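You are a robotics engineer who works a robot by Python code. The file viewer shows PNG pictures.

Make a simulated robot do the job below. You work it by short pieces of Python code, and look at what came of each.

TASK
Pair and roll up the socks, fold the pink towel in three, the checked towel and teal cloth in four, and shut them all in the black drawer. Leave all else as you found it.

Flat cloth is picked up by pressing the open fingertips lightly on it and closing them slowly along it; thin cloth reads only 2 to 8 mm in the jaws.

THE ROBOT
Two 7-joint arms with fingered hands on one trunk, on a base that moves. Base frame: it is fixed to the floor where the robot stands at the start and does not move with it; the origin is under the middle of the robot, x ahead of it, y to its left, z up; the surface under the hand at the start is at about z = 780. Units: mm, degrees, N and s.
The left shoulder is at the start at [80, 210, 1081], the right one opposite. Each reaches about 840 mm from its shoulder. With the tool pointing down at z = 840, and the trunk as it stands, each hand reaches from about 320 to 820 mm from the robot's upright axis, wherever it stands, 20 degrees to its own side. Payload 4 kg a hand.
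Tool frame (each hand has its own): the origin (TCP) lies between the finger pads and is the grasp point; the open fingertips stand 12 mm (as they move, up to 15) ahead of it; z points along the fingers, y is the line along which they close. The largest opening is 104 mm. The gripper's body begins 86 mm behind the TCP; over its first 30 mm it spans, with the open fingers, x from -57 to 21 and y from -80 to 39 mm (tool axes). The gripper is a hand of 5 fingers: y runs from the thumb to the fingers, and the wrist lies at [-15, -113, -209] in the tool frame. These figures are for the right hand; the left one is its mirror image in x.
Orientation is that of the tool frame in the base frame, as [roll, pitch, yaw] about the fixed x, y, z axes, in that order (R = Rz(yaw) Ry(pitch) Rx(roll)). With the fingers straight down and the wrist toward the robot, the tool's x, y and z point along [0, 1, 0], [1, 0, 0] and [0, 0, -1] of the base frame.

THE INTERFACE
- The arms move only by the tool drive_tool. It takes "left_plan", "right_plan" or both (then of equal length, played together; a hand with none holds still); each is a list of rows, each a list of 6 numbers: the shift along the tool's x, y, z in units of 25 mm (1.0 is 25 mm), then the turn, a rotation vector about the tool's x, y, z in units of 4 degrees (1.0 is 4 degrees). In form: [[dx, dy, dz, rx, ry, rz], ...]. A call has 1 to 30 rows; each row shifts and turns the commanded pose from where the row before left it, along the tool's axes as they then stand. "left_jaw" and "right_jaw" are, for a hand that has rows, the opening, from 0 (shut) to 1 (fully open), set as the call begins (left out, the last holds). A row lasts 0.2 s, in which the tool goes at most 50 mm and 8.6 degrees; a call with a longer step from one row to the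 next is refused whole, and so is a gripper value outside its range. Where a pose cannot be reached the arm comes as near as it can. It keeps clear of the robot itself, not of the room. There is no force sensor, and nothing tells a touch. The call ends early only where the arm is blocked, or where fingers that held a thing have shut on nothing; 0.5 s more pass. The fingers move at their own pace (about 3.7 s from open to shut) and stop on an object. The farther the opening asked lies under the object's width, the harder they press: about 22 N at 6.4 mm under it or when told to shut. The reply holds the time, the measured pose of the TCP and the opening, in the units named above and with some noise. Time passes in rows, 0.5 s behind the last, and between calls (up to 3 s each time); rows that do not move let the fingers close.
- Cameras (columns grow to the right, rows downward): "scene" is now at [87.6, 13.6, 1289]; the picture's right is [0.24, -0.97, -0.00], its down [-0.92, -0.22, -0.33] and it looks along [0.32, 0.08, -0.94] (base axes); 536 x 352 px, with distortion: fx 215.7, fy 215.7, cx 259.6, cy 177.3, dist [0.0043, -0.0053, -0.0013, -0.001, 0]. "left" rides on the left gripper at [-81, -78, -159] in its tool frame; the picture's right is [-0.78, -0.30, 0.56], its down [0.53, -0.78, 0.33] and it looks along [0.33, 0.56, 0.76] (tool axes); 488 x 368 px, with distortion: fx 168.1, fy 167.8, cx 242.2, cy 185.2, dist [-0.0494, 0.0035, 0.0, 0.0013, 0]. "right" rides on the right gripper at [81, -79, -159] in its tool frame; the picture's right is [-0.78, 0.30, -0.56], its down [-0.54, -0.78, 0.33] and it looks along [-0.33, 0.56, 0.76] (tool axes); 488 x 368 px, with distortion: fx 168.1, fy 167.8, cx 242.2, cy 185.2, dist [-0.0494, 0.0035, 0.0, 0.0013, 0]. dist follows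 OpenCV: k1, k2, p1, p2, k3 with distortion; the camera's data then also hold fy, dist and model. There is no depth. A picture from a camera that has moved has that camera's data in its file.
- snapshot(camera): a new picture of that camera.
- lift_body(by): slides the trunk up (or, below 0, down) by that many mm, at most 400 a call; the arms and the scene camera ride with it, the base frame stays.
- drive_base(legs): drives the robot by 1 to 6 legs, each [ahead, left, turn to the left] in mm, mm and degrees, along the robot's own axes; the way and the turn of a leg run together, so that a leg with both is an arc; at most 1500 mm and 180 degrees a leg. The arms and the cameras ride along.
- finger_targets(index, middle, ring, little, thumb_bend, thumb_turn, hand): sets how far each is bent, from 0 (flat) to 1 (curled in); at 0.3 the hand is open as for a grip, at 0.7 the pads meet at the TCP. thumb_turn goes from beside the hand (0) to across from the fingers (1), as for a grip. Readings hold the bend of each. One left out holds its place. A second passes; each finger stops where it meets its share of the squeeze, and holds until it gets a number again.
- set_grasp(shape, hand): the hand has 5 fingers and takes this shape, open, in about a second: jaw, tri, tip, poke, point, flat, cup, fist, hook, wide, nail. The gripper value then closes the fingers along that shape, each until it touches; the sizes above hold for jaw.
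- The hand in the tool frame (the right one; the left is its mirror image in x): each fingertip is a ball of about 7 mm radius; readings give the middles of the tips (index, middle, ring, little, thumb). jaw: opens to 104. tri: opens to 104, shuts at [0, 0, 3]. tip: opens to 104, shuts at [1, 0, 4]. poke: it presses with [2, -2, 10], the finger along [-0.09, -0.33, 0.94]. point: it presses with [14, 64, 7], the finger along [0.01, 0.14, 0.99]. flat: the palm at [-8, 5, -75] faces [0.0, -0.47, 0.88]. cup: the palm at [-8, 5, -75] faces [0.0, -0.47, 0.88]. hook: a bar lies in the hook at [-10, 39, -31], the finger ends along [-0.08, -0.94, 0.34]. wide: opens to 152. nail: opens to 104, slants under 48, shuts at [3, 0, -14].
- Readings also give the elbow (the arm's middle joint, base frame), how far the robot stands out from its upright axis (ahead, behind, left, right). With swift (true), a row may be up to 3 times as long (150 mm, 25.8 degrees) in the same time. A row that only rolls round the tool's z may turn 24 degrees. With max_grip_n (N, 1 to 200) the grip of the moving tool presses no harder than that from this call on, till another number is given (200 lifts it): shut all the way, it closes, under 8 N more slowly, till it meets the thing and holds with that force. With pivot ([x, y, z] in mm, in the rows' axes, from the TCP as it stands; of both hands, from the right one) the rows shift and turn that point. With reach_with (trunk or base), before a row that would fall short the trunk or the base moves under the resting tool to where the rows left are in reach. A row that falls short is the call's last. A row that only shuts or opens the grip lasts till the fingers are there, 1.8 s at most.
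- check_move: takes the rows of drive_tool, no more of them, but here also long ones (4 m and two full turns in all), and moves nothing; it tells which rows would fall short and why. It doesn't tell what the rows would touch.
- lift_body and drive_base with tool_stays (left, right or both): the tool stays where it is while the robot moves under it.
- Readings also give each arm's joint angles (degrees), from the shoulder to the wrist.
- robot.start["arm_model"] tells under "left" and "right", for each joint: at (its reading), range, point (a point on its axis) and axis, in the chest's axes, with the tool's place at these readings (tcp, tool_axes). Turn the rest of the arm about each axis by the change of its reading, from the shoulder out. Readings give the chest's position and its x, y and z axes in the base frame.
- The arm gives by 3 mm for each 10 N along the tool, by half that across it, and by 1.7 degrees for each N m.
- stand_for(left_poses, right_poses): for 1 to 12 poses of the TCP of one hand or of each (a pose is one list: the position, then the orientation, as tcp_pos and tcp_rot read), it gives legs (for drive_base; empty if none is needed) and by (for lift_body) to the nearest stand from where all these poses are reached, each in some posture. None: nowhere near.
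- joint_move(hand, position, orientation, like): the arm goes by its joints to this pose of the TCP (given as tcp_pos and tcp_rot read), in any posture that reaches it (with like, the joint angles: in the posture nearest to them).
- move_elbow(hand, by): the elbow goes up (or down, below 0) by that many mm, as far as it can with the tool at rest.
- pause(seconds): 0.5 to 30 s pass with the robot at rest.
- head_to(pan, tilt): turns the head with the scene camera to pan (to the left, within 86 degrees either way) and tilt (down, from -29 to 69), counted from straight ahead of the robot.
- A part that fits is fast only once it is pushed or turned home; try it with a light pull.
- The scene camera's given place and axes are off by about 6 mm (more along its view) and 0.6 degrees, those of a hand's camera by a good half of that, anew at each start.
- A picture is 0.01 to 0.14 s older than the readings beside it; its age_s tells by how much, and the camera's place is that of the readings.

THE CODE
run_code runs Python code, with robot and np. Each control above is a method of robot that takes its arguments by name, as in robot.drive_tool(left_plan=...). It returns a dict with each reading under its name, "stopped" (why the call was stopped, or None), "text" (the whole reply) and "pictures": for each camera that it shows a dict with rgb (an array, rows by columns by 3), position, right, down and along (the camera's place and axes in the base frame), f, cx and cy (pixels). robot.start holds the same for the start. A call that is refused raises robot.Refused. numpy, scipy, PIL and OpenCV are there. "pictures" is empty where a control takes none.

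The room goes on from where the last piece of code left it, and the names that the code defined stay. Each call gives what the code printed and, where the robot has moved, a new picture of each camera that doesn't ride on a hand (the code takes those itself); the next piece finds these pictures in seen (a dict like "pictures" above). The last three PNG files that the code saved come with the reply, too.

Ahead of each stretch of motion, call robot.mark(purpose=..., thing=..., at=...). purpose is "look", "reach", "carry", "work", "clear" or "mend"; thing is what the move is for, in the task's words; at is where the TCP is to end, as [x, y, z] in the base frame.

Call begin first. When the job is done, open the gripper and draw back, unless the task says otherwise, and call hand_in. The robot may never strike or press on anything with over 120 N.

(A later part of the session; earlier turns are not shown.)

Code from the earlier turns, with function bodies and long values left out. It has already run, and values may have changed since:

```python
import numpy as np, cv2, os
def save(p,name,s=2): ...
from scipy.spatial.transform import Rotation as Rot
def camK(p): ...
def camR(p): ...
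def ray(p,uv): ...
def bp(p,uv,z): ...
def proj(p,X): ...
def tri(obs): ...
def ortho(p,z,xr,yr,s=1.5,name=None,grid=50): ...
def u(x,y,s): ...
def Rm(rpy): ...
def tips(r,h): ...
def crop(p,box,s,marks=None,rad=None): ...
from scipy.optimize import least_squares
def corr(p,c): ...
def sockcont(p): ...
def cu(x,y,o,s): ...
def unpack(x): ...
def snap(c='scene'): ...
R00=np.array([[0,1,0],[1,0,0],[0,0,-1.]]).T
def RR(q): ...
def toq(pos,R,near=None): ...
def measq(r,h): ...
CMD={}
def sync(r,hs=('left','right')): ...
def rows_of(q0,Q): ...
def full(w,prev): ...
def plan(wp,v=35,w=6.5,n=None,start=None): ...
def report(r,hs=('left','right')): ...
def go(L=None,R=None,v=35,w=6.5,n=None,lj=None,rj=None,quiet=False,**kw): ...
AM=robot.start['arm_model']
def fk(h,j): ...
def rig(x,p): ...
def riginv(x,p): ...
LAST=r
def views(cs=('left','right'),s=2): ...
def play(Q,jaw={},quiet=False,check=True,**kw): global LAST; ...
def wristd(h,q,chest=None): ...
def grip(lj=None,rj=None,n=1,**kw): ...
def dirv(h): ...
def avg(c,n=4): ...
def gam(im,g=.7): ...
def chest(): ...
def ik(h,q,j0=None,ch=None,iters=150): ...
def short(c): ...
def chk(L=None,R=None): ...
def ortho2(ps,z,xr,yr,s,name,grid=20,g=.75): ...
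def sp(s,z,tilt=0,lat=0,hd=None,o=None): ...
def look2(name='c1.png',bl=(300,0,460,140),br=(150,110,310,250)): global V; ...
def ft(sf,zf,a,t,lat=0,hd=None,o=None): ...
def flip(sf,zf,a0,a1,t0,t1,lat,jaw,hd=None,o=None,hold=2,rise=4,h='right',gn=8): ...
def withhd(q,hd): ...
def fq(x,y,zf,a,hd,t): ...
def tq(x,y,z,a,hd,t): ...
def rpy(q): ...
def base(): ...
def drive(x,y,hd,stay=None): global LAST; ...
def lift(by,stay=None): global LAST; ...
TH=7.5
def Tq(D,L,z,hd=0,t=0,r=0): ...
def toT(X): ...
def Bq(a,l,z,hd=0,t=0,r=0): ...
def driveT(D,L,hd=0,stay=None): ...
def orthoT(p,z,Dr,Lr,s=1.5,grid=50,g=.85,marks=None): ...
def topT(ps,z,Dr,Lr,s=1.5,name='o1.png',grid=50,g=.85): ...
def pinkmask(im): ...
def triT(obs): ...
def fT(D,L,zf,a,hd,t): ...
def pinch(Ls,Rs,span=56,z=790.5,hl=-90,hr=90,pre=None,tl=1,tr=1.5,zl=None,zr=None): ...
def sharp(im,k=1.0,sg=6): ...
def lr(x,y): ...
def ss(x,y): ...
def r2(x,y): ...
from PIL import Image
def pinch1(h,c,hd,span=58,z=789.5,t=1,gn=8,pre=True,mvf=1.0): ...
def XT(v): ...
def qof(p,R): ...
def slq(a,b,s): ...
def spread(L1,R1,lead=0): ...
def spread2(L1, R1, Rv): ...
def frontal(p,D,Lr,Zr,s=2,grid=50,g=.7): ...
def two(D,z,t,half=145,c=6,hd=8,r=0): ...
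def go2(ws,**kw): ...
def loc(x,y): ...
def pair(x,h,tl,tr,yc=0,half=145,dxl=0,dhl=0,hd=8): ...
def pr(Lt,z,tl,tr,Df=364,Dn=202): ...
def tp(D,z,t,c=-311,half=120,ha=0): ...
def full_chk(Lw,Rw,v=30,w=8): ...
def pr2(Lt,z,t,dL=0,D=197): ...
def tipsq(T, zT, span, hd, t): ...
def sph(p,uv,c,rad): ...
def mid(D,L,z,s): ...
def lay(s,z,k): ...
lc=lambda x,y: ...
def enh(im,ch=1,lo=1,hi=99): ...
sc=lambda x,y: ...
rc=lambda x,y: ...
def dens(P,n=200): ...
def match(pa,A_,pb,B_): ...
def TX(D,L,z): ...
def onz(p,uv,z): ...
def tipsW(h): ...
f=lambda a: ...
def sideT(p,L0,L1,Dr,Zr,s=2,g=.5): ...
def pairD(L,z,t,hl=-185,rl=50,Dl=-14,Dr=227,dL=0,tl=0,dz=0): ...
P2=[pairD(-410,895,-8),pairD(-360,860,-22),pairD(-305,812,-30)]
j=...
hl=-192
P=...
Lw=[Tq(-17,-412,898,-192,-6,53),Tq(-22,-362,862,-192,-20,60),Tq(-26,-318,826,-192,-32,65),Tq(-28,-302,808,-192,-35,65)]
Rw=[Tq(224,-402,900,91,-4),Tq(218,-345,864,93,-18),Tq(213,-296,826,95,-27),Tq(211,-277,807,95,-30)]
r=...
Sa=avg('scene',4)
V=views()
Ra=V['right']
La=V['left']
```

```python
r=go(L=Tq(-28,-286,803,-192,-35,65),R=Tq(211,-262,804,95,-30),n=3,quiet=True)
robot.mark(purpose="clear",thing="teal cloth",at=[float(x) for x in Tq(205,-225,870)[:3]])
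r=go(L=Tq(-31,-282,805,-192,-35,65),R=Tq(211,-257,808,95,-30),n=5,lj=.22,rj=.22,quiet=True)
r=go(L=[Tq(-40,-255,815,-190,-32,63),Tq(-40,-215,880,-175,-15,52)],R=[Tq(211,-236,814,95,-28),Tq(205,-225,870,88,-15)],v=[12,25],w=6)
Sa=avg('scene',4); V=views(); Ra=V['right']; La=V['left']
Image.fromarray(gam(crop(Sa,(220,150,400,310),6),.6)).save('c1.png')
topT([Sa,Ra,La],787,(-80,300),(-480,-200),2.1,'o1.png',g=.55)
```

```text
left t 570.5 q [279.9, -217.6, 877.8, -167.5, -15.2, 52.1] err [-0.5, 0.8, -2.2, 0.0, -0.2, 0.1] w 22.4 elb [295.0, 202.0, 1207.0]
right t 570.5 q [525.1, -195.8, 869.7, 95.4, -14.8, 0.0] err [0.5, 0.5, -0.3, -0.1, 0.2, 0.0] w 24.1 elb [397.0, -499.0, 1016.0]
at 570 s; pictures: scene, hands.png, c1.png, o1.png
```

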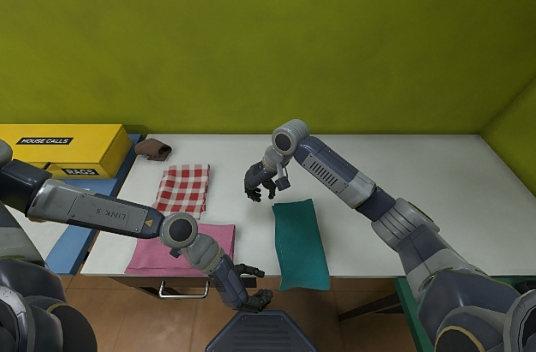

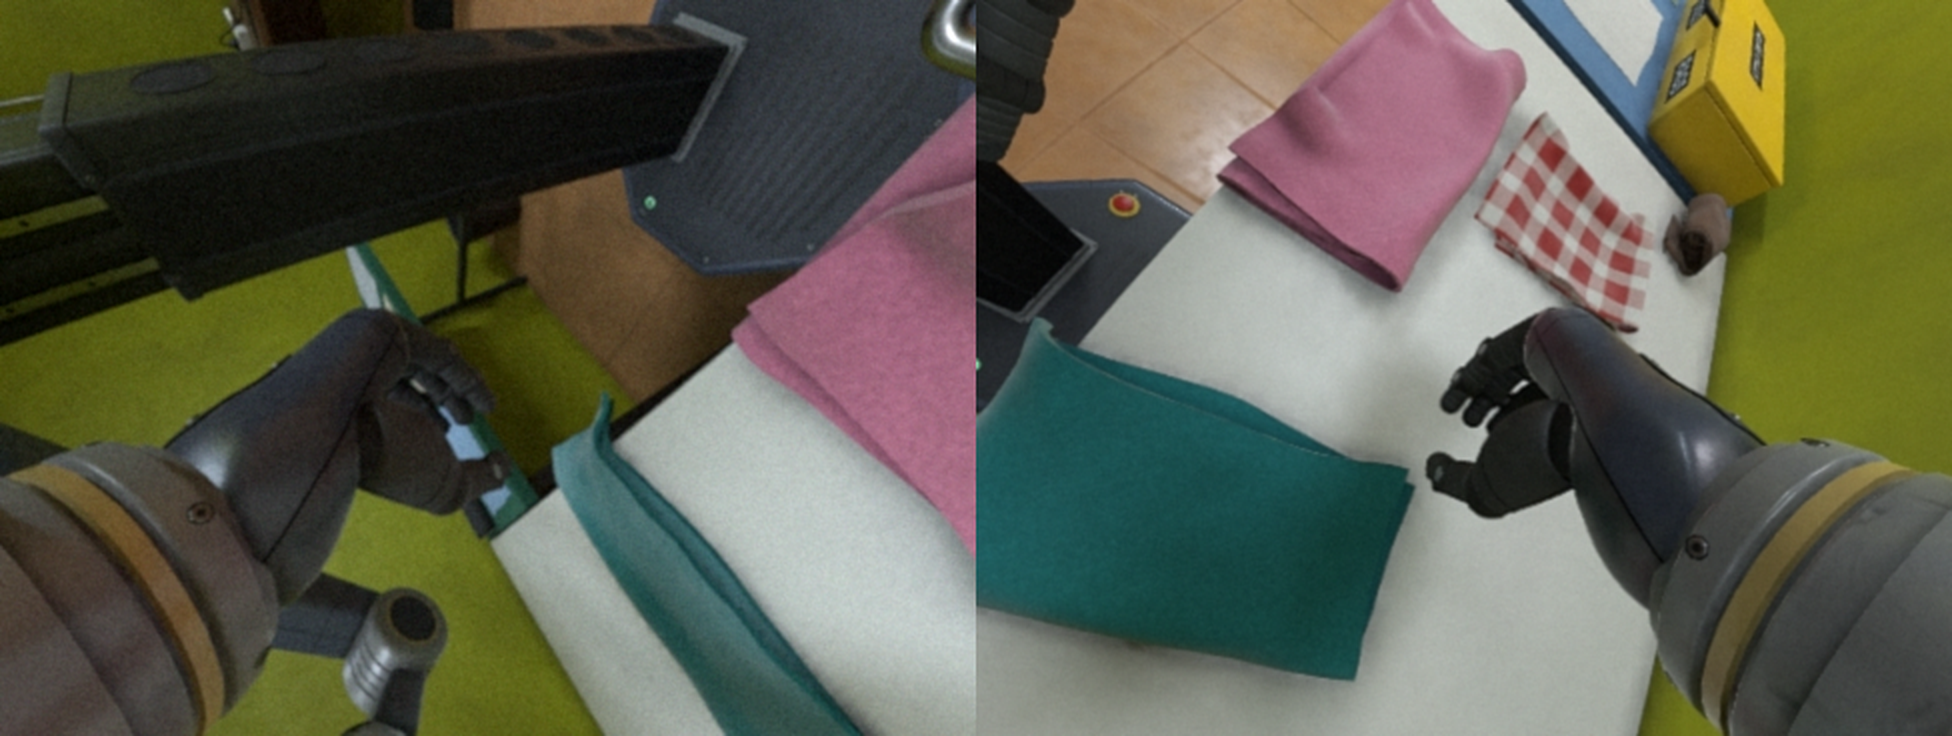

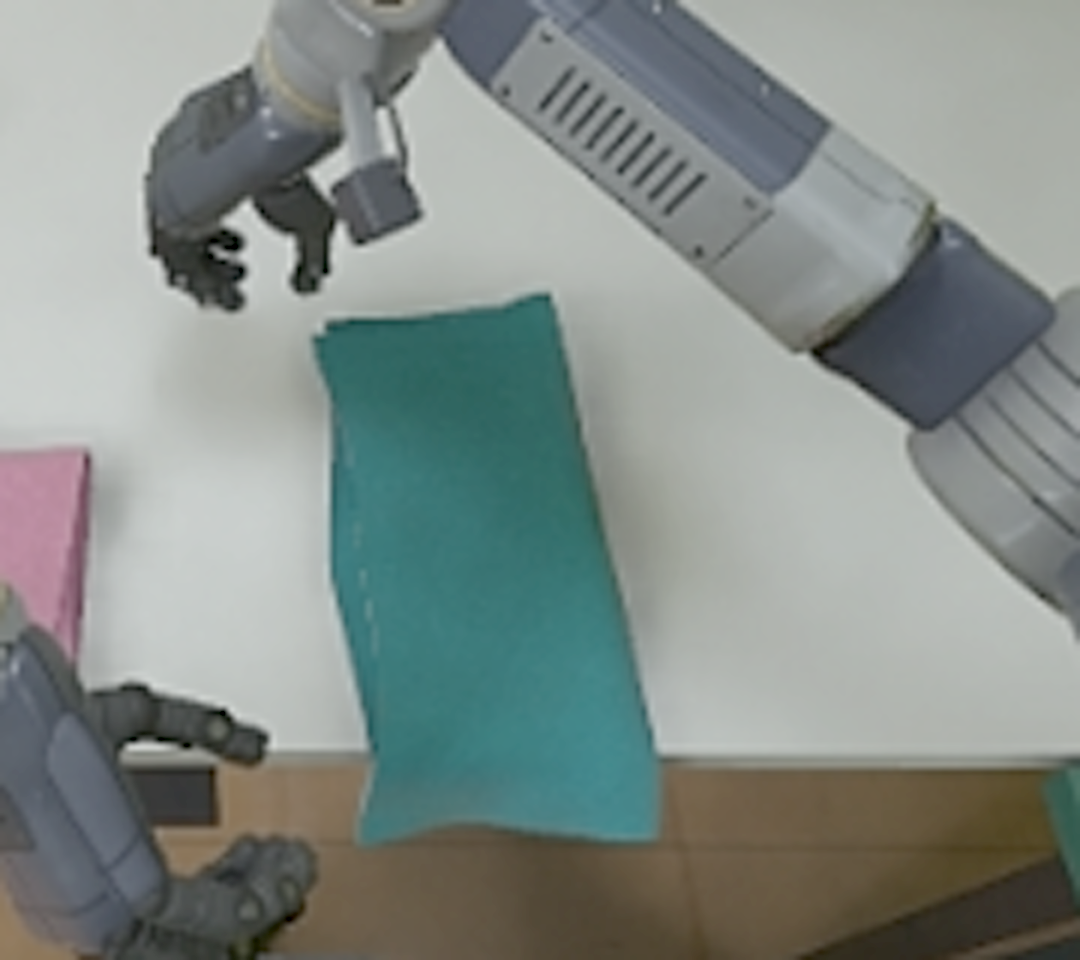

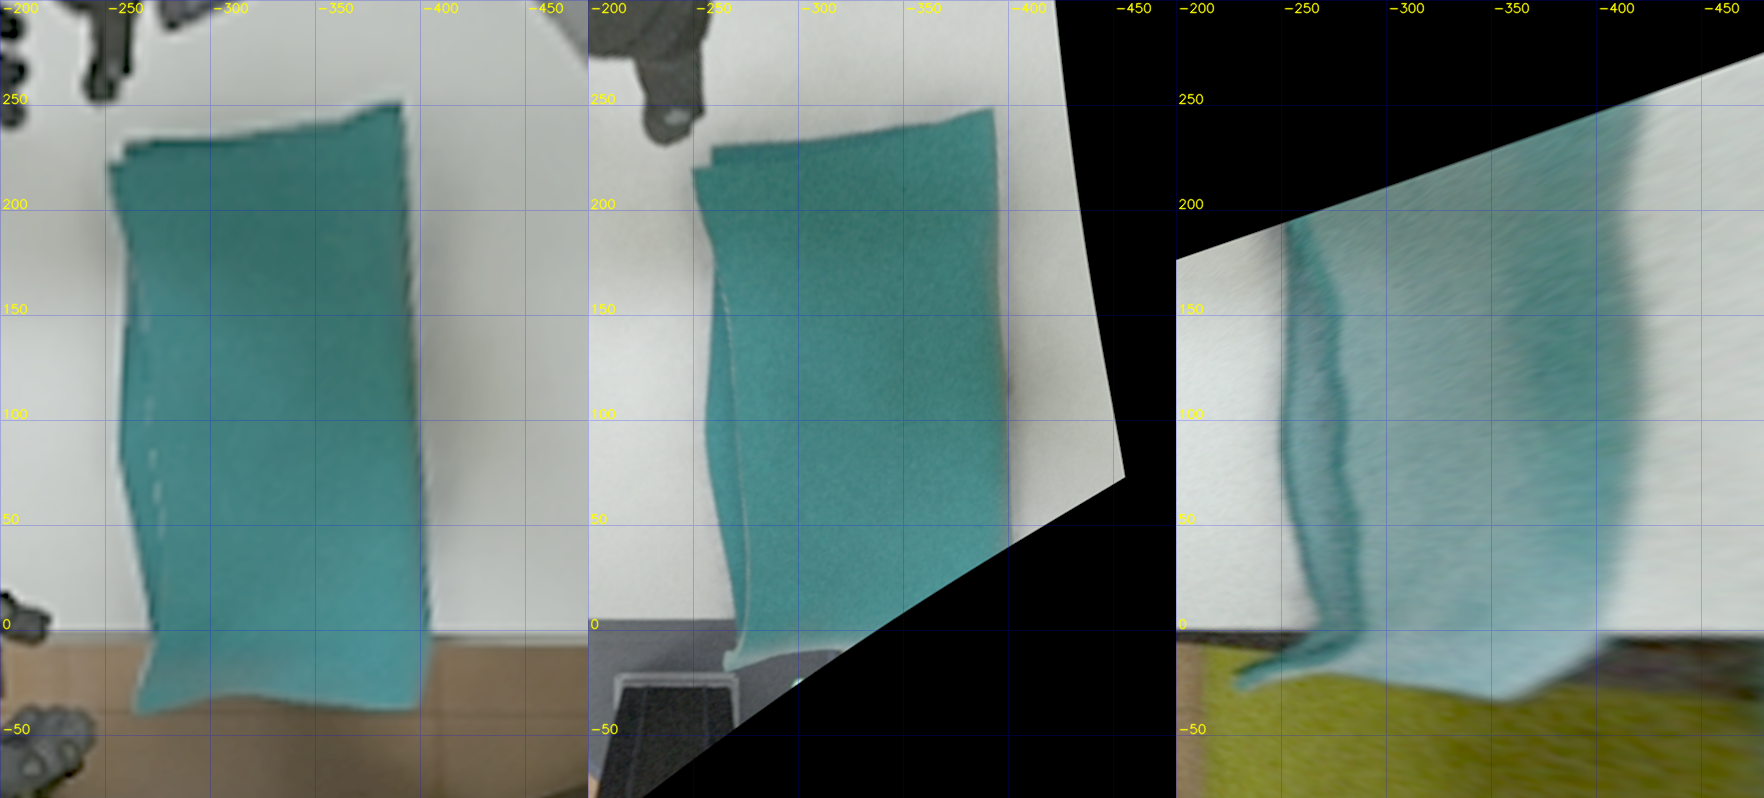

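```python
Sa=avg('scene',8); Ra=avg('right',6); La=avg('left',8)
Image.fromarray(gam(np.hstack([crop(La,(265,185,335,265),10),crop(Ra,(0,145,70,225),10)]),.45)).save('c1.png')
Image.fromarray(gam(crop(Sa,(270,262,340,300),16),.5)).save('c2.png')
```

```text
at 570 s; pictures: c1.png, c2.png
```

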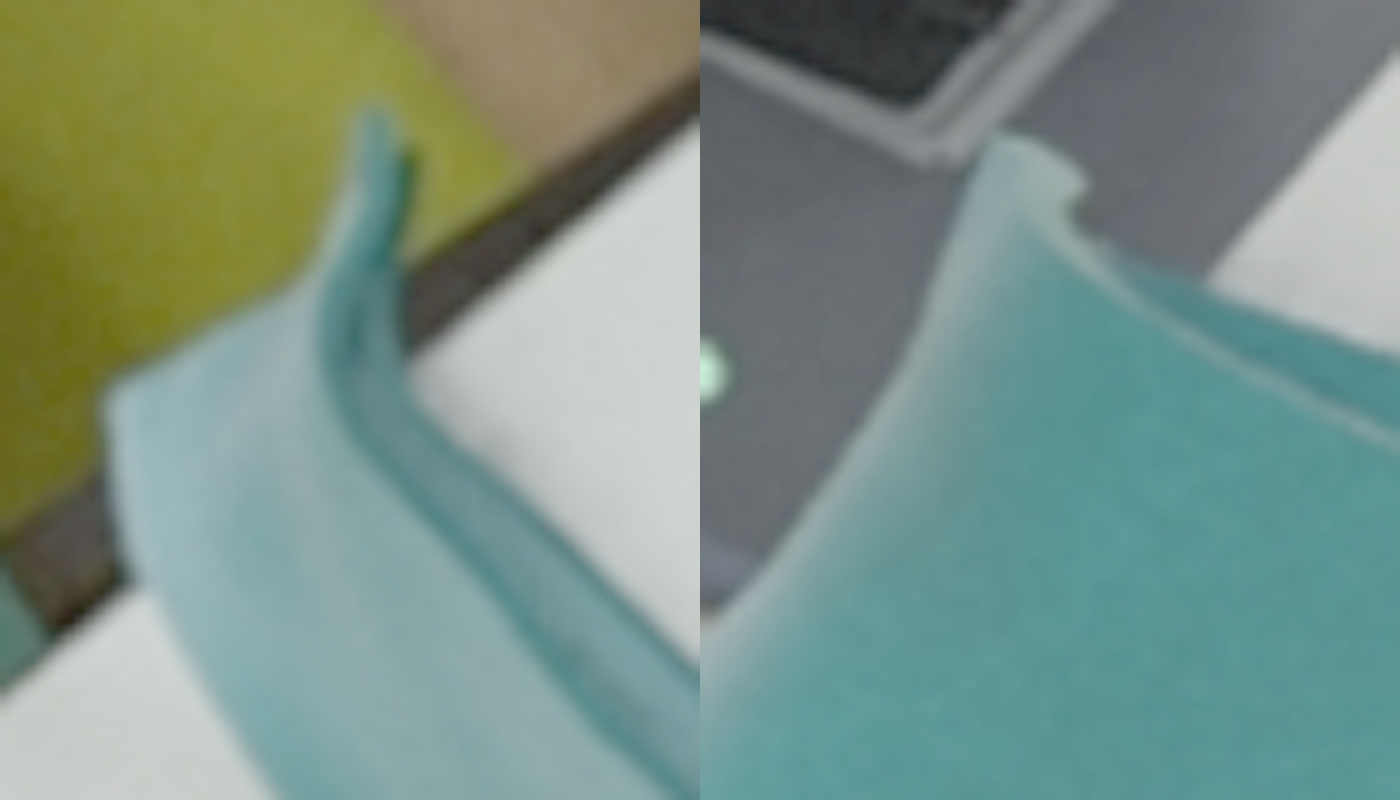

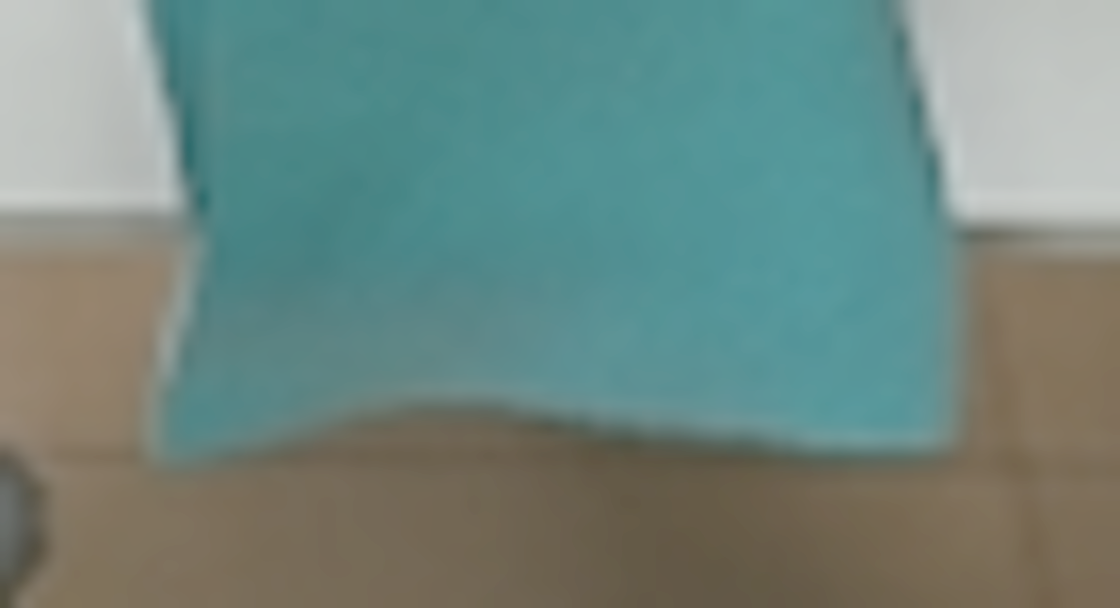

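```python
sc=lambda x,y: cu(x,y,(270,262),16); lc=lambda x,y: cu(x,y,(265,185),10)
print('open corner',triT([(Sa,sc(155,465)),(La,lc(375,108))]))
print('fold corner',triT([(Sa,sc(950,455)),(La,lc(108,395))]))
match(Sa,[sc(450,402),sc(300,425),sc(700,440)],La,[lc(360,115),lc(335,205),lc(300,280),lc(200,340),lc(110,385)])
def chAt(D,L,z):
    c,Rc=chest(); b=np.array(LAST['robot x, y, heading']); d=Tq(D,L,0)[:2]-b[:2]; return (np.r_[c[:2]+d,z],Rc)
print(toT(np.array(LAST['robot x, y, heading'])))
def rotL(q,th):
    # turn a pose about the table's lateral axis, fingers going down and back
    return Rot.from_rotvec(np.radians(th)*np.r_[dirv(TH+90),0]).as_matrix()@RR(q)
def qR(p,R,ref):
    # pose from position and matrix, in the heading/tilt/roll of RR
    M=R@R00.T; best=None
    s=least_squares(lambda e: Rot.from_matrix(RR(np.r_[0,0,0,e]).T@R).as_rotvec(degrees=True),np.array(ref[3:],float))
    return np.r_[p,s.x]
ha=28; t0=48
qL=Tq(-6,-294,783,-ha,t0); qR_=Tq(-6,-376,785,ha,t0)
for D_,L_,z_ in [(-350,-216,1130),(-370,-250,1100),(-340,-270,1130)]:
    ch=chAt(D_,L_,z_); print('base',D_,L_,z_)
    for h,q0,j in (('left',qL,[20,0,-20,100,0,-40,0]),('right',qR_,[20,0,-20,100,0,-40,0])):
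        ref=q0; Lq=toT(q0)[1]
        for D,z,th in [(-6,783,0),(20,860,25),(100,905,55),(215,818,82)]:
            q=qR(TX(D,Lq,z),rotL(q0,th),ref); ref=q
            j,e,pts=ik(h,q,j0=j,ch=ch); print(h,q[3:].round(),j.round(),round(e,1),'elbow',np.r_[toT(pts[3]),pts[3][2]].round(),'wrist',np.r_[toT(pts[5]),pts[5][2]].round())
```

```text
open corner (array([ -35.4, -266.1,  759.2]), array([0. , 0.1]))
fold corner (array([ -37. , -402.4,  768.1]), array([0.8, 0.9]))
(array([ -26.3, -317.9,  765.1]), array([0., 0.]))
(array([ -29.4, -291.7,  761.4]), array([0., 0.]))
(array([ -33.4, -359.4,  771.4]), array([0., 0.]))
[-269.34942309 -216.39412718]
base -350 -216 1130
left [-20.  48.   0.] [ 10. -37. -40. 103. -11.  11. -13.] 0.0 elbow [-461.  -30.  901.] wrist [-203. -172.  839.]
left [-13.  25. -13.] [  5.  -8. -52. 123. -20. -56.  26.] 0.0 elbow [-321.    3.  834.] wrist [-135. -172.  994.]
left [-11.  -3. -23.] [  4.  41. -42. 103.  30. -90.  43.] 0.0 elbow [-83.  16. 894.] wrist [  32. -172. 1098.]
left [-14. -29. -32.] [ -5.  62. -38.  42.  57. -80.  25.] 0.0 elbow [-11. -18. 974.] wrist [ 243. -172. 1021.]
right [36. 48.  0.] [  36.  -37.    4.  111.   94.  -68. -106.] 0.0 elbow [-428. -309.  904.] wrist [-203. -498.  839.]
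right [28. 25. 13.] [ 32. -19.  -4. 133.  51. -78. -42.] 0.0 elbow [-367. -369.  852.] wrist [-135. -498.  994.]
right [26. -3. 23.] [  22.   30.  -11.  110.   41. -109.    3.] 0.0 elbow [-149. -481.  860.] wrist [  32. -498. 1099.]
right [ 29. -29.  32.] [  13.   54.  -14.   49.   40. -100.   -0.] 0.0 elbow [ -46. -487.  938.] wrist [ 243. -498. 1021.]
base -370 -250 1100
left [-20.  48.   0.] [  1. -34. -31. 112. -10.   3.  -7.] 0.0 elbow [-470.  -35.  861.] wrist [-203. -172.  839.]
left [-13.  25. -13.] [ -3.  -3. -36. 128.  -9. -63.  19.] 0.0 elbow [-316.  -29.  801.] wrist [-135. -172.  994.]
left [-11.  -3. -23.] [ -1.  42. -28. 102.  30. -98.  34.] 0.0 elbow [-100.  -36.  865.] wrist [  32. -172. 1098.]
left [-14. -29. -32.] [ -5.  64. -25.  39.  47. -87.  20.] 0.0 elbow [-27. -59. 951.] wrist [ 243. -172. 1021.]
right [36. 48.  0.] [  32.  -39.   -4.  117.   89.  -56. -101.] 0.1 elbow [-464. -355.  880.] wrist [-203. -498.  839.]
right [28. 25. 13.] [ 26. -12. -12. 135.  40. -76. -27.] 0.0 elbow [-364. -430.  810.] wrist [-135. -498.  994.]
right [26. -3. 23.] [  18.   37.  -16.  107.   42. -108.   12.] 0.0 elbow [-134. -521.  849.] wrist [  32. -498. 1098.]
right [ 29. -29.  32.] [ 10.  60. -17.  45.  44. -99.   4.] 0.0 elbow [ -45. -514.  933.] wrist [ 243. -498. 1021.]
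base -340 -270 1130
left [-20.  48.   0.] [ -3. -40. -24. 109. -18.  13.   1.] 0.0 elbow [-464.  -42.  912.] wrist [-203. -172.  839.]
left [-13.  25. -13.] [ -5. -18. -30. 131.  -8. -52.  11.] 0.0 elbow [-365.  -42.  850.] wrist [-135. -172.  994.]
left [-11.  -3. -23.] [ -2.  31. -23. 110.  25. -99.  29.] 0.0 elbow [-118.  -60.  864.] wrist [  32. -172. 1098.]
left [-14. -29. -32.] [ -3.  53. -20.  51.  42. -90.  19.] 0.0 elbow [-28. -71. 937.] wrist [ 243. -172. 1021.]
right [36. 48.  0.] [  34.  -46.   -4.  113.   95.  -58. -113.] 0.1 elbow [-450. -355.  935.] wrist [-203. -498.  839.]
right [28. 25. 13.] [ 31. -27. -18. 137.  40. -68. -39.] 0.0 elbow [-395. -406.  873.] wrist [-135. -498.  994.]
right [26. -3. 23.] [  21.   29.  -22.  114.   39. -105.   13.] 0.0 elbow [-144. -536.  858.] wrist [  32. -498. 1098.]
right [ 29. -29.  32.] [ 12.  52. -23.  55.  46. -97.   9.] 0.0 elbow [ -41. -539.  931.] wrist [ 243. -498. 1021.]
at 570 s; pictures: none, as the robot has not moved
```

```python
hL,hR,t0=-42,22,55
def thumbs(D,z,span,t=t0,dzr=2): return tipsq((D,-293),z,span,hL,t),tipsq((D,-378),z+dzr,span,hR,t)
ch=chAt(-352,-250,1195)
for k,h in enumerate(('left','right')):
    j=[20,0,-20,100,0,-40,0]
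    for a_ in [(-55,748,84),(-14,745,84),(-13,776,16)]:
        q=thumbs(*a_)[k]; j,e,pts=ik(h,q,j0=j,ch=ch); print(h,j.round(),round(e,1),'elbow',np.r_[toT(pts[3]),pts[3][2]].round(),'wrist',np.r_[toT(pts[5]),pts[5][2]].round())
    q0=q; ref=q0; Lq=toT(q0)[1]
    for D,z,th in [(10,835,20),(70,892,60),(160,880,85),(205,825,88)]:
        q=qR(TX(D,Lq,z),rotL(q0,th),ref); ref=q
        j,e,pts=ik(h,q,j0=j,ch=ch); print(h,q[3:].round(),j.round(),round(e,1),'elbow',np.r_[toT(pts[3]),pts[3][2]].round(),'wrist',np.r_[toT(pts[5]),pts[5][2]].round())
print(LAST['stands out'])
print('green table corner z', triT([(Sa,(220+1042/6,150+778/6)),(La,lc(0,0))]) if False else '')
```

```text
left [ -4. -32. -19.  89. -39.  37.  23.] 0.0 elbow [-445.  -24.  952.] wrist [-205. -138.  811.]
left [ -4. -25. -18.  86. -40.  34.  28.] 0.0 elbow [-414.  -26.  932.] wrist [-164. -138.  808.]
left [ -4. -29. -16.  88. -43.  37.  30.] 0.0 elbow [-430.  -25.  941.] wrist [-177. -125.  812.]
left [-22.  39. -17.] [   3.  -28.  -20.  108. -112.   27.  112.] 0.1 elbow [-425.  -43.  938.] wrist [-136. -125.  917.]
left [-15.   2. -35.] [ -75.   24.   72.  107. -160.   86.  171.] 0.2 elbow [-258. -159.  918.] wrist [  11. -125. 1049.]
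left [-17. -21. -45.] [ -34.   44.   48.   67. -163.   97.  171.] 22.6 elbow [-114. -166.  969.] wrist [ 175. -108. 1028.]
left [-17. -23. -47.] [ -22.   50.   38.   41. -163.   85.  171.] 12.0 elbow [ -71. -136.  990.] wrist [ 229. -116.  982.]
right [  43.  -43.   -2.   93.  108.  -71. -133.] 0.0 elbow [-432. -312.  990.] wrist [-249. -473.  814.]
right [  43.  -38.   -7.   92.  108.  -64. -132.] 0.0 elbow [-418. -328.  970.] wrist [-208. -473.  811.]
right [  43.  -40.   -4.   93.  107.  -68. -131.] 0.0 elbow [-423. -322.  976.] wrist [-225. -480.  814.]
right [23. 36.  9.] [ 43. -42. -12. 117.  71. -54. -87.] 0.0 elbow [-430. -318.  984.] wrist [-181. -480.  933.]
right [20. -3. 19.] [ 26.  10. -25. 117.  27. -94.   3.] 0.0 elbow [-243. -486.  897.] wrist [ -13. -480. 1090.]
right [ 21. -27.  25.] [  18.   42.  -26.   75.   39. -102.   15.] 0.0 elbow [ -96. -529.  960.] wrist [ 168. -480. 1095.]
right [ 22. -30.  26.] [ 14.  48. -27.  53.  41. -90.   8.] 0.0 elbow [ -68. -523.  983.] wrist [ 225. -480. 1039.]
[540.0, 270.0, 490.0, 360.0]
green table corner z
at 570 s; pictures: none, as the robot has not moved
```

```python
hL,hR,t0=-30,24,52
robot.mark(purpose="reach",thing="teal cloth",at=[float(x) for x in thumbs(-13,776,16,t0)[1][:3]])
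driveT(-362,-255)
print(toT(np.array(LAST['robot x, y, heading'])),LAST['left_joint angles'],LAST['right_joint angles'])
def foldpath(t0,steps,dL=(0,0)):
    out=[]
    for k in (0,1):
        q0=thumbs(-13,776,16,t0)[k]; ref=q0; Lq=toT(q0)[1]; W=[]
        for i,(D,z,th) in enumerate(steps):
            q=qR(TX(D,Lq+dL[k]*max(0,D)/205,z),rotL(q0,th),ref); ref=q; W.append(q)
        out.append(W)
    return out
FS=[(5,830,15),(35,866,38),(70,892,60),(115,900,76),(165,878,85),(205,825,86)]
Lf,Rf=foldpath(t0,FS)
Lw=[Tq(-95,-255,860,-110,15,25),thumbs(-60,752,84,t0)[0],thumbs(-14,745,84,t0)[0],thumbs(-13,776,16,t0)[0]]
Rw=[Tq(40,-370,870,55,20,0),thumbs(-60,752,84,t0)[1],thumbs(-14,745,84,t0)[1],thumbs(-13,776,16,t0)[1]]
print(full_chk(Lw,Rw,30,8)); print(full_chk(Lw+Lf,Rw+Rf,30,8))
print([np.r_[toT(CMD[h]),CMD[h][2:]].round() for h in CMD])
```

```text
base [-31.8, -300.1, 7.3] chest z 1195.6
left t 572.2 q [193.3, -267.4, 877.5, -167.6, -15.4, 52.2] err [0.0, 0.0, 0.0, 0.0, 0.0, 0.0] w 22.1 elb [208.0, 152.0, 1206.0]
right t 572.2 q [438.8, -246.0, 869.1, 95.4, -15.0, 0.1] err [0.0, 0.0, 0.0, 0.0, 0.0, 0.0] w 24.1 elb [310.0, -549.0, 1016.0]
[-360.2007564  -255.26822186] [41.5, 89.5, -132.3, 121.8, -46.0, 25.6, 11.2] [14.7, 55.0, -63.1, 77.9, 62.5, -86.6, -37.6]
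29 left hand would fall short: row 18, 19, 20, 21, 22, 23, 24, 25 (row 18: joint 3 at its end (1 is at the shoulder); short by 7.0 mm and 7.0 degrees; another posture of the arm reaches the last pose; with reach_with the robot looks for a place from which the rows are in reach)
False
47 left hand would fall short: row 12, 13, 14, 15, 16, 17, 18, 19, 20, 21 (row 12: joint 3 at its end (1 is at the shoulder); short by 8.0 mm and 8.0 degrees; another posture of the arm reaches the last pose; with reach_with the robot looks for a place from which the rows are in reach)
False
[array([-133., -252.,  878., -168.,  -15.,   52.]), array([ 113., -263.,  869.,   95.,  -15.,    0.])]
at 572 s; pictures: scene
```

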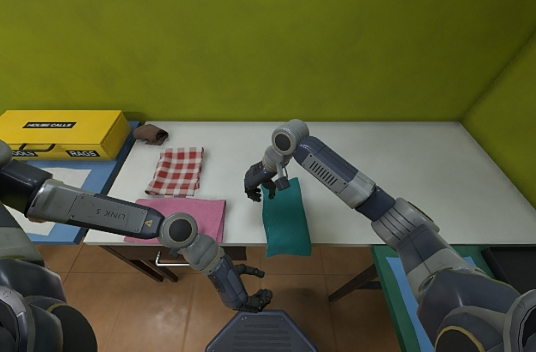

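```python
pre=thumbs(-60,752,84,t0)
def tst(via,rv=None,extra=True):
    Lw=via+[pre[0],thumbs(-14,745,84,t0)[0],thumbs(-13,776,16,t0)[0]]
    Q=plan({'left':Lw+(Lf if extra else [])},30,8)['left']; idx=np.linspace(0,len(Q)-1,min(30,len(Q))).round().astype(int)
    c=robot.check_move(left_plan=rows_of(CMD['left'],Q[idx])); return len(Q),c['text'].split('\n')[0][:170]
for via in ([Tq(-60,-200,880,-110,0,30),Tq(-20,-200,880,-45,25,0)],
            [Tq(-40,-180,880,-100,-10,20),Tq(40,-180,880,-20,10,0),Tq(-30,-250,840,-20,45,0)],
            [Tq(-90,-230,870,-90,10,0),Tq(-50,-250,850,-30,30,-10)],
            [Tq(-70,-220,870,-100,10,10),Tq(-20,-240,860,-20,25,-20)],
            ):
    print(tst(via))
ch=chest()
j1,e,pts=ik('left',pre[0],j0=[0,-30,-20,95,0,-10,0]); print(j1.round(),e)
j0=np.array(LAST['left_joint angles'])
for s in np.linspace(0,1,9):
    p,R,pp=fk('left',j0+(j1-j0)*s); X=ch[1]@p+ch[0]; pp=pp@ch[1].T+ch[0]; print(np.r_[toT(X),X[2]].round(),qR(X,ch[1]@R,np.r_[0,0,0,-168+138*s,-15+67*s,52-52*s])[3:].round(),'wrist',np.r_[toT(pp[5]),pp[5][2]].round())
```

```text
(46, 'left hand would fall short: row 15, 16, 17, 18, 19, 20, 21 (row 15: joint 3 at its end (1 is at the shoulder); short by 10.0 mm and 4.0 degrees; another posture of the ar')
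(57, 'left hand would fall short: row 17, 18, 19, 20, 21, 22 (row 17: joint 3 at its end (1 is at the shoulder); short by 22.0 mm and 7.0 degrees; another posture of the arm re')
(51, 'left hand would fall short: row 15, 16, 17, 18, 19, 20, 21 (row 15: joint 3 at its end (1 is at the shoulder); short by 5.0 mm and 5.0 degrees; another posture of the arm')
(54, 'left hand would fall short: row 17, 18, 19, 20, 21 (row 17: joint 3 at its end (1 is at the shoulder); short by 35.0 mm and 12.0 degrees; another posture of the arm reach')
[ -3. -34. -26.  91.  -8.  29.  -8.] 0.01035998273909959
[-135. -252.  878.] [-168.  -15.   52.] wrist [ -77.  -91. 1044.]
[-144. -359.  949.] [-164.   -8.   71.] wrist [ -74. -154. 1047.]
[-142. -429. 1035.] [-160.    4.   86.] wrist [ -73. -202. 1055.]
[-115. -461. 1110.] [-157.   19.   98.] wrist [ -71. -232. 1058.]
[ -66. -463. 1147.] [-154.   37.  106.] wrist [ -69. -248. 1044.]
[ -10. -447. 1128.] [-147.   56.  107.] wrist [ -75. -252. 1008.]
[  29. -418. 1049.] [-118.   73.   84.] wrist [-101. -243.  951.]
[  23. -374.  925.] [-45.  71.  17.] wrist [-154. -220.  885.]
[ -40. -305.  787.] [-23.  52.  -0.] wrist [-236. -174.  827.]
at 572 s; pictures: scene
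```

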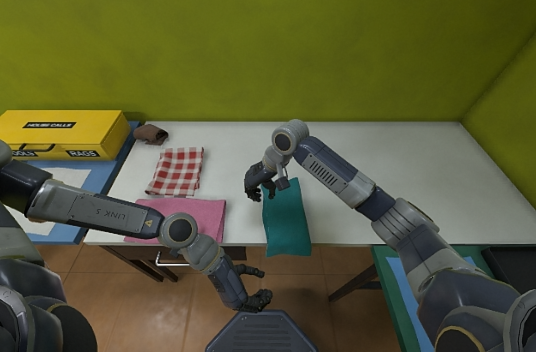

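```python
def iksw(h,q,j0,ez,ch):
    c,Rc=ch; pt=Rc.T@(np.array(q[:3])-c); Rt=Rc.T@RR(np.array(q,float)); rg=np.array(AM[h]['range']); j0=np.clip(j0,rg[:,0]+1.1,rg[:,1]-1.1)
    def f_(j):
        p,R,pp=fk(h,j); return np.r_[p-pt,3*Rot.from_matrix(Rt.T@R).as_rotvec(degrees=True),.3*((Rc@pp[3]+c)[2]-ez),.02*(j-j0)]
    s=least_squares(f_,j0,bounds=(rg[:,0]+1,rg[:,1]-1)); return s.x,np.linalg.norm(s.fun[:6]),(Rc@fk(h,s.x)[2][3]+c)
for via in ([Tq(-95,-250,870,-100,10,20),Tq(-55,-270,850,-30,30,0)],[Tq(-95,-250,870,-100,-10,20),Tq(-40,-270,850,-30,10,0)],[Tq(-100,-250,870,-120,0,25),Tq(-70,-260,860,-80,15,0)]):
    Q=plan({'left':via},30,8)['left']; j=np.array(LAST['left_joint angles'])
    for q in Q: j,e,pts=ik('left',q,j0=j,ch=ch)
    print('via',j.round(),round(e,1),pts[3][2].round())
    for ez in np.arange(pts[3][2]-30,880,-30):
        j,e,el=iksw('left',Q[-1],j,ez,ch)
        if int(round((pts[3][2]-ez)/30))%2==0: print('   ',j.round(),round(e,1),np.r_[toT(el),el[2]].round())
```

```text
via [  28.   56. -146.  123.  -38.  -87.  106.] 1.6 1043.0
    [  45.   46. -146.  123.  -43.  -76.   91.] 6.4 [-125.  120.  999.]
    [  53.   40. -146.  123.  -43.  -73.   82.] 13.2 [-165.  122.  975.]
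via [  15.   79. -131.  125.    5.  -76.  110.] 0.0 1151.0
    [  24.   67. -126.  125.    1.  -77.   95.] 0.0 [ -29.   82. 1091.]
    [  34.   55. -123.  125.   -3.  -76.   79.] 0.0 [ -80.  107. 1031.]
    [  48.   39. -123.  125.   -8.  -75.   61.] 0.0 [-157.  110.  971.]
    [  90.   18. -146.  125.  -13.  -70.   31.] 0.4 [-290.   59.  915.]
via [  40.   87. -134.  121.   -6.  -10.   73.] 0.0 1194.0
    [  50.   76. -127.  121.   47.  -16.   11.] 0.0 [-100.  186. 1135.]
    [  58.   64. -122.  121.   60.  -28.  -11.] 0.0 [-148.  195. 1074.]
    [  67.   51. -118.  121.   62.  -41.  -24.] 0.0 [-202.  180. 1014.]
    [  80.   35. -117.  121.   59.  -57.  -36.] 0.0 [-264.  132.  954.]
    [ 106.   16. -129.  121.   52.  -76.  -49.] 1.6 [-320.   39.  910.]
at 572 s; pictures: none, as the robot has not moved
```

```python
for hL,t0 in [(-60,52),(-60,42),(-70,48),(-50,45)]:
    pre=thumbs(-55,752,84,t0); Lf,Rf=foldpath(t0,FS)
    print(hL,t0,tst([Tq(-95,-250,860,-115,15,25)],extra=False),tst([Tq(-95,-250,860,-115,15,25)]))
    j=np.array(LAST['left_joint angles'])
    W=[Tq(-95,-250,860,-115,15,25),pre[0],thumbs(-14,745,84,t0)[0],thumbs(-13,776,16,t0)[0]]+Lf
    Q=plan({'left':W},30,8)['left']
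    for i,q in enumerate(Q):
        j,e,pts=ik('left',q,j0=j,ch=ch)
        if i%6==0 or i==len(Q)-1: print('   ',np.r_[toT(q),q[2:]].round(),j.round(),round(e,1),np.r_[toT(pts[3]),pts[3][2]].round())
```

```text
-60 52 (25, 'left hand would fall short: row 19, 20 (row 19: joint 3 at its end (1 is at the shoulder); short by 13.0 mm and 6.0 degrees; another posture of the arm reaches the last p') (43, 'left hand would fall short: row 13, 14, 15 (row 13: joint 3 at its end (1 is at the shoulder); short by 5.0 mm and 3.0 degrees; another posture of the arm reaches the las')
    [-131. -251.  877. -163.  -14.   50.] [  41.   91. -133.  123.  -45.   22.   16.] 0.0 [ -61.  159. 1213.]
    [-114. -248.  871. -134.    0.   37.] [  38.   93. -137.  125.  -33.    5.   39.] 0.0 [ -53.  148. 1229.]
    [ -92. -252.  857. -102.   18.   23.] [  51.   80. -137.  121.  -22.    3.   47.] 0.0 [-102.  192. 1158.]
    [ -67. -298.  807.  -61.   46.    4.] [  77.   45. -146.  100.   18.   19.    6.] 12.3 [-238.  172.  994.]
    [ -11. -294.  788.  -52.   52.   -1.] [  70.   41. -144.   88.   37.   33.   -7.] 0.0 [-216.  154.  982.]
    [  34. -295.  865.  -29.   26.  -36.] [  52.   64. -125.  102.   60.    6.   28.] 0.0 [-121.  177. 1074.]
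    [ 105. -295.  900.  -25.   -4.  -56.] [  21.   95. -141.   80.   44.   33.  116.] 0.0 [  -6.   70. 1240.]
    [ 205. -295.  825.  -26.  -15.  -63.] [   3.   72. -145.   22.   29.   63.  149.] 0.0 [  10.  -20. 1119.]
-60 42 (24, 'left hand would fall short: row 20 (row 20: joint 3 at its end (1 is at the shoulder); short by 6.0 mm and 2.0 degrees; another posture of the arm reaches the last pose; ') (42, 'left hand would fall short: row 14, 15, 30 (row 14: joint 3 at its end (1 is at the shoulder); short by 16.0 mm and 6.0 degrees; the last pose is in reach with the trunk ')
    [-131. -251.  877. -163.  -13.   50.] [  41.   90. -133.  122.  -45.   23.   16.] 0.0 [ -62.  160. 1212.]
    [-115. -248.  871. -134.    2.   37.] [  40.   92. -137.  125.  -32.    7.   37.] 0.0 [ -58.  155. 1222.]
    [ -91. -253.  855. -101.   18.   22.] [  51.   79. -137.  121.  -21.    2.   47.] 0.0 [-102.  192. 1155.]
    [ -60. -308.  797.  -57.   40.    2.] [  68.   46. -146.  103.   72.   15.  -44.] 4.5 [-203.  167.  999.]
    [  -7. -295.  801.  -50.   40.   -4.] [  61.   50. -139.   99.   72.   18.  -30.] 0.0 [-173.  169. 1015.]
    [  41. -296.  872.  -34.   14.  -37.] [  51.   56. -107.   98.   95.  -26.   -6.] 0.0 [-135.  160. 1033.]
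    [ 122. -296.  899.  -34.  -13.  -60.] [ 28.  67. -93.  61. 132. -56.  -3.] 0.0 [ -44.   97. 1077.]
    [ 205. -296.  825.  -35.  -19.  -66.] [ -3.  64. -89.   3. 148. -77. -22.] 11.6 [  -8.  -42. 1066.]
-70 48 (23, 'every row is in reach') (41, 'left hand would fall short: row 30 (row 30: joint 4 at its end (1 is at the shoulder); short by 16.0 mm and 0.0 degrees; the last pose is in reach with the trunk moved by')
    [-131. -251.  877. -163.  -14.   50.] [  41.   91. -133.  123.  -45.   22.   16.] 0.0 [ -62.  160. 1213.]
    [-115. -248.  871. -133.    0.   37.] [  39.   93. -138.  126.  -33.    4.   38.] 0.0 [ -54.  149. 1227.]
    [ -90. -254.  855. -101.   19.   22.] [  52.   79. -137.  120.  -21.    4.   47.] 0.0 [-105.  194. 1151.]
    [ -58. -312.  793.  -64.   47.    1.] [  81.   38. -144.   94.   -9.   23.   29.] 0.0 [-258.  150.  970.]
    [   1. -295.  822.  -52.   43.  -15.] [  66.   46. -128.   94.  -10.   21.   54.] 0.0 [-201.  165.  998.]
    [  49. -296.  880.  -34.   19.  -48.] [  42.   72. -122.   89.    7.   24.  100.] 0.0 [ -75.  158. 1114.]
    [ 144. -296.  891.  -32.   -7.  -70.] [  20.   77. -124.   51.   10.   55.  145.] 0.0 [  -8.   70. 1137.]
    [ 205. -296.  825.  -32.  -10.  -72.] [  -1.   61. -122.    3.   13.   77.  149.] 9.4 [ -10.  -36. 1061.]
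-50 45 (25, 'left hand would fall short: row 18, 19, 20, 21 (row 18: joint 3 at its end (1 is at the shoulder); short by 13.0 mm and 7.0 degrees; another posture of the arm reaches th') (43, 'left hand would fall short: row 13, 14, 15, 16, 17, 18 (row 13: joint 3 at its end (1 is at the shoulder); short by 12.0 mm and 7.0 degrees; another posture of the arm re')
    [-131. -251.  877. -163.  -13.   50.] [  41.   91. -133.  122.  -45.   23.   16.] 0.0 [ -62.  160. 1212.]
    [-114. -248.  871. -134.    2.   36.] [  40.   92. -136.  124.  -32.    8.   38.] 0.0 [ -57.  154. 1223.]
    [ -90. -253.  856. -100.   19.   22.] [  52.   79. -137.  121.  -21.    1.   47.] 0.0 [-105.  194. 1153.]
    [ -65. -298.  807.  -53.   40.    4.] [  66.   49. -146.  108.  -83.  -18.  114.] 18.7 [-194.  173. 1010.]
    [ -11. -296.  783.  -42.   45.    0.] [  66.   42. -146.   95. -102.  -30.  136.] 5.6 [-200.  152.  985.]
    [  32. -295.  863.  -27.   18.  -28.] [  42.   74. -126.  108.  -19.  -17.  118.] 0.0 [ -73.  159. 1124.]
    [ 102. -295.  899.  -26.  -13.  -49.] [  21.   97. -132.   79.    4.   28.  154.] 0.0 [  -8.   73. 1244.]
    [ 205. -295.  825.  -29.  -24.  -57.] [  -2.   71. -132.   12.    2.   70.  163.] 0.0 [   9.  -42. 1110.]
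at 572 s; pictures: scene
```

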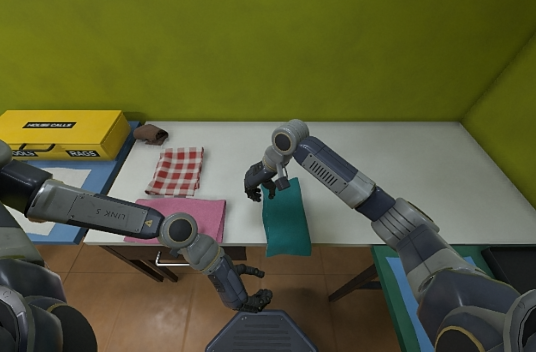

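```python
j0=np.array(LAST['left_joint angles']); P0=CMD['left'][:3]
for tq in [Tq(-60,-250,850,-30,35),Tq(-40,-230,880,-30,20),Tq(-70,-260,850,-40,10),Tq(-20,-200,870,-30,0),Tq(-70,-280,850,-30,20)]:
  for seed in ([0,-20,-25,110,0,-40,0],[20,0,-55,110,-20,-40,30]):
    j1,e,pts=ik('left',tq,j0=seed); Xs=[];mx=0
    for s in np.linspace(0,1,11):
        p,R,pp=fk('left',j0+(j1-j0)*s); X=ch[1]@p+ch[0]; u=(tq[:3]-P0); k=np.clip(np.dot(X-P0,u)/np.dot(u,u),0,1); mx=max(mx,np.linalg.norm(X-P0-k*u)); Xs.append(np.r_[toT(X),X[2]].round().tolist())
    print(np.r_[toT(tq),tq[2:]].round(),j1.round(),round(e,1),'dev',round(mx),Xs[2:9:2])
```

```text
[ -60. -250.  850.  -22.   35.    0.] [-12. -46. -19. 122.  -4.  -6. -10.] 0.0 dev 396 [[-176.0, -418.0, 1047.0], [-141.0, -446.0, 1201.0], [-41.0, -409.0, 1212.0], [14.0, -354.0, 1059.0]]
[ -60. -250.  850.  -22.   35.    0.] [-15. -45. -18. 122. -18.  -7.   5.] 0.1 dev 396 [[-178.0, -418.0, 1043.0], [-147.0, -450.0, 1197.0], [-49.0, -416.0, 1210.0], [8.0, -361.0, 1060.0]]
[ -40. -230.  880.  -22.   20.    0.] [ -3. -33. -24. 134.  -3. -46. -13.] 0.0 dev 386 [[-149.0, -414.0, 1051.0], [-95.0, -431.0, 1201.0], [5.0, -376.0, 1206.0], [47.0, -310.0, 1064.0]]
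[ -40. -230.  880.  -22.   20.    0.] [ 11. -38. -32. 134.   2. -46. -25.] 0.1 dev 366 [[-139.0, -407.0, 1045.0], [-71.0, -419.0, 1187.0], [28.0, -355.0, 1189.0], [60.0, -286.0, 1053.0]]
[ -70. -260.  850.  -32.   10.    0.] [ -5. -26. -29. 130.  -3. -60. -13.] 0.0 dev 373 [[-135.0, -415.0, 1041.0], [-77.0, -440.0, 1176.0], [13.0, -396.0, 1170.0], [36.0, -338.0, 1026.0]]
[ -70. -260.  850.  -32.   10.    0.] [ 13. -32. -40. 130.  -2. -60. -25.] 0.0 dev 352 [[-124.0, -405.0, 1031.0], [-51.0, -424.0, 1155.0], [39.0, -369.0, 1146.0], [52.0, -309.0, 1009.0]]
[ -20. -200.  870.  -22.    0.    0.] [  0.  -7. -25. 129.   1. -86.  -6.] 0.0 dev 375 [[-95.0, -409.0, 1044.0], [-13.0, -418.0, 1178.0], [79.0, -349.0, 1167.0], [92.0, -271.0, 1028.0]]
[ -20. -200.  870.  -22.    0.    0.] [ 25. -10. -47. 129.  -1. -86. -11.] 0.0 dev 321 [[-82.0, -389.0, 1016.0], [10.0, -393.0, 1125.0], [94.0, -319.0, 1116.0], [94.0, -242.0, 1000.0]]
[ -70. -280.  850.  -22.   20.    0.] [ -3. -37. -37. 126. -25. -37.   4.] 0.0 dev 369 [[-156.0, -412.0, 1026.0], [-115.0, -451.0, 1163.0], [-26.0, -418.0, 1176.0], [17.0, -364.0, 1042.0]]
[ -70. -280.  850.  -22.   20.    0.] [  5. -41. -40. 126. -20. -35.  -7.] 0.0 dev 362 [[-152.0, -409.0, 1025.0], [-103.0, -443.0, 1160.0], [-10.0, -405.0, 1170.0], [28.0, -349.0, 1037.0]]
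at 572 s; pictures: none, as the robot has not moved
```

```python
hL,t0=-32,50
pre=thumbs(-55,752,84,t0); Lf,Rf=foldpath(t0,FS)
for vq in [Tq(20,-200,860,-50,-10),Tq(60,-200,860,-50,-10),Tq(40,-170,860,-70,-15,10),Tq(100,-200,860,-40,0)]:
    via=[(CMD['left']+vq)/2,vq]
    Q=plan({'left':via},30,8)['left']; j=np.array(LAST['left_joint angles'])
    for q in Q: j,e,pts=ik('left',q,j0=j,ch=ch)
    print('via',np.r_[toT(vq),vq[2:]].round(),j.round(),round(e,1),pts[3][2].round())
    for ez in np.arange(pts[3][2]-30,895,-25):
        j,e,el=iksw('left',Q[-1],j,ez,ch)
    print('  low',j.round(),round(e,1),np.r_[toT(el),el[2]].round())
    Q=plan({'left':[Tq(-40,-260,835,-35,35),pre[0],thumbs(-14,745,84,t0)[0],thumbs(-13,776,16,t0)[0]]+Lf},30,8,start={'left':vq})['left']
    for i,q in enumerate(Q):
        j,e,pts=ik('left',q,j0=j,ch=ch)
        if i%7==6 or i==len(Q)-1: print('   ',np.r_[toT(q),q[2:]].round(),j.round(),round(e,1),np.r_[toT(pts[3]),pts[3][2]].round())
```

```text
via [  20. -200.  860.  -42.  -10.    0.] [  15.  115. -143.  113.   48.  -17.   79.] 0.0 1337.0
  low [ 29.  18. -54. 113.  25. -97. -14.] 0.0 [-215.    7.  907.]
    [ -40. -265.  832.  -27.   37.    0.] [  30.  -51.  -26.  116.   69.  -38. -104.] 0.0 [-495. -163. 1021.]
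    [   7. -294.  833.  -17.   35.  -11.] [ 44. -46. -40. 111.  54. -37. -85.] 0.0 [-452. -195.  999.]
    [  85. -294.  896.  -13.  -11.  -30.] [106. -62. -90. 101. -25. -89. -31.] 10.3 [-227. -307. 1054.]
    [ 205. -294.  825.  -16.  -29.  -37.] [106. -55. -90.  86. -24. -65. -13.] 110.9 [-232. -288. 1022.]
via [  60. -200.  860.  -42.  -10.    0.] [  13.  116. -146.  105.   69.  -10.   59.] 0.0 1341.0
  low [ 15.  22. -37. 105.  25. -96. -18.] 0.0 [-189.  -11.  911.]
    [ -40. -265.  832.  -27.   37.    0.] [ 13. -45. -23. 116.  70. -24. -94.] 0.0 [-501.  -88.  996.]
    [   7. -294.  833.  -17.   35.  -11.] [ 34. -41. -38. 111.  53. -30. -76.] 0.0 [-459. -152.  978.]
    [  85. -294.  896.  -13.  -11.  -30.] [ 27.  41. -65.  98.  47. -75.  42.] 0.0 [-118.   56.  963.]
    [ 205. -294.  825.  -16.  -29.  -37.] [  5.  62. -62.  36.  82. -69.  17.] 0.0 [ -20.   -9. 1047.]
via [  40. -170.  860.  -62.  -15.   10.] [  14.  118. -146.  111.   68.  -13.   36.] 0.0 1350.0
  low [ 34.  25. -60. 111.  30. -98. -35.] 0.0 [-190.   32.  920.]
    [ -33. -232.  845.  -32.   23.    1.] [ 43. -47. -33. 126.  34. -58. -77.] 0.0 [-455. -195. 1002.]
    [  -1. -300.  781.  -24.   50.    0.] [  47.  -44.  -31.   90.   97.  -49. -138.] 0.0 [-439. -202.  994.]
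    [  42. -294.  873.  -13.   11.  -22.] [ 80. -51. -71. 115.   1. -70. -43.] 0.0 [-340. -276. 1010.]
    [ 159. -294.  882.  -15.  -28.  -37.] [106. -65. -90.  93. -34. -77. -18.] 83.6 [-225. -314. 1067.]
    [ 205. -294.  825.  -16.  -29.  -37.] [106. -55. -90.  86. -24. -65. -13.] 110.9 [-232. -288. 1022.]
via [ 100. -200.  860.  -32.    0.    0.] [  23.  107. -138.  105.   32.  -19.   91.] 0.0 1299.0
  low [ 34.  25. -58. 105.  28. -80.  -7.] 0.0 [-192.   32.  919.]
    [ -41. -274.  824.  -27.   40.    0.] [  35.  -53.  -26.  112.   78.  -41. -115.] 0.0 [-490. -181. 1028.]
    [   6. -294.  832.  -17.   36.  -10.] [ 46. -48. -39. 110.  56. -39. -89.] 0.0 [-451. -204. 1004.]
    [  75. -294.  894.  -13.   -7.  -28.] [105. -60. -89. 102. -21. -90. -33.] 0.0 [-232. -303. 1045.]
    [ 205. -294.  825.  -16.  -29.  -37.] [106. -55. -90.  86. -24. -65. -13.] 110.9 [-232. -288. 1022.]
at 572 s; pictures: none, as the robot has not moved
```

```python
hL,hR,t0=-32,24,52
pre=thumbs(-58,752,84,t0)
vq=Tq(60,-190,865,-50,-10)
Lw=[(CMD['left']+vq)/2,vq]; Rw=[Tq(30,-385,865,55,20,0),pre[1]]
if full_chk(Lw,Rw,32,8):
    go(L=Lw,R=Rw,v=32,w=8,lj=70/104,rj=70/104,max_grip_n=8)
    print(LAST['left_joint angles'],LAST['right_joint angles'])
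    r=robot.move_elbow(hand='left',by=float(905-LAST['left_elbow'][2])); LAST=r; print(r['text'][:200]); print(r['left_joint angles'],r['left_elbow']); report(r)
Lf,Rf=foldpath(t0,FS)
print(tst([Tq(-30,-255,840,-36,30)]))
```

```text
19 every row is in reach
left t 578.4 q [375.6, -180.7, 865.4, -42.5, -10.0, 0.1] err [-0.7, -0.2, 0.4, 0.0, 0.0, 0.1] w 72.3 elb [214.0, 146.0, 1172.0]
right t 578.4 q [303.3, -370.0, 789.4, 31.7, 52.2, -0.3] err [-0.2, 0.3, 0.1, 0.2, 0.2, -0.3] w 68.6 elb [13.0, -279.0, 1001.0]
[39.2, 84.3, -108.9, 106.7, 66.4, -48.9, 26.4] [82.3, -45.9, -6.7, 96.7, 78.3, -95.6, -129.3]
t: 580.8
left_tcp_pos: [375.6, -181.9, 865.5]
left_tcp_rot: [-169.9, 0.0, 47.5]
left_width: 72.3
left_shape: jaw
left_bend: [0.43, 0.43, 0.43, 0.43, 0.42, 0.99]
left_fingertips: [[-5.8, 42.0, 3.7], [1
[17.1, 21.9, -37.7, 106.6, 25.7, -97.8, -18.7] [105.0, -32.0, 912.0]
left t 580.8 q [375.6, -181.9, 865.5, -42.5, -10.1, 0.0] err [-0.7, -1.4, 0.5, 0.0, -0.1, 0.0] w 72.3 elb [105.0, -32.0, 912.0]
right t 580.8 q [303.3, -370.5, 789.4, 31.4, 52.2, -0.2] err [-0.2, -0.2, 0.1, -0.1, 0.2, -0.2] w 68.6 elb [13.0, -279.0, 1001.0]
(30, 'every row is in reach')
at 581 s; pictures: scene
```

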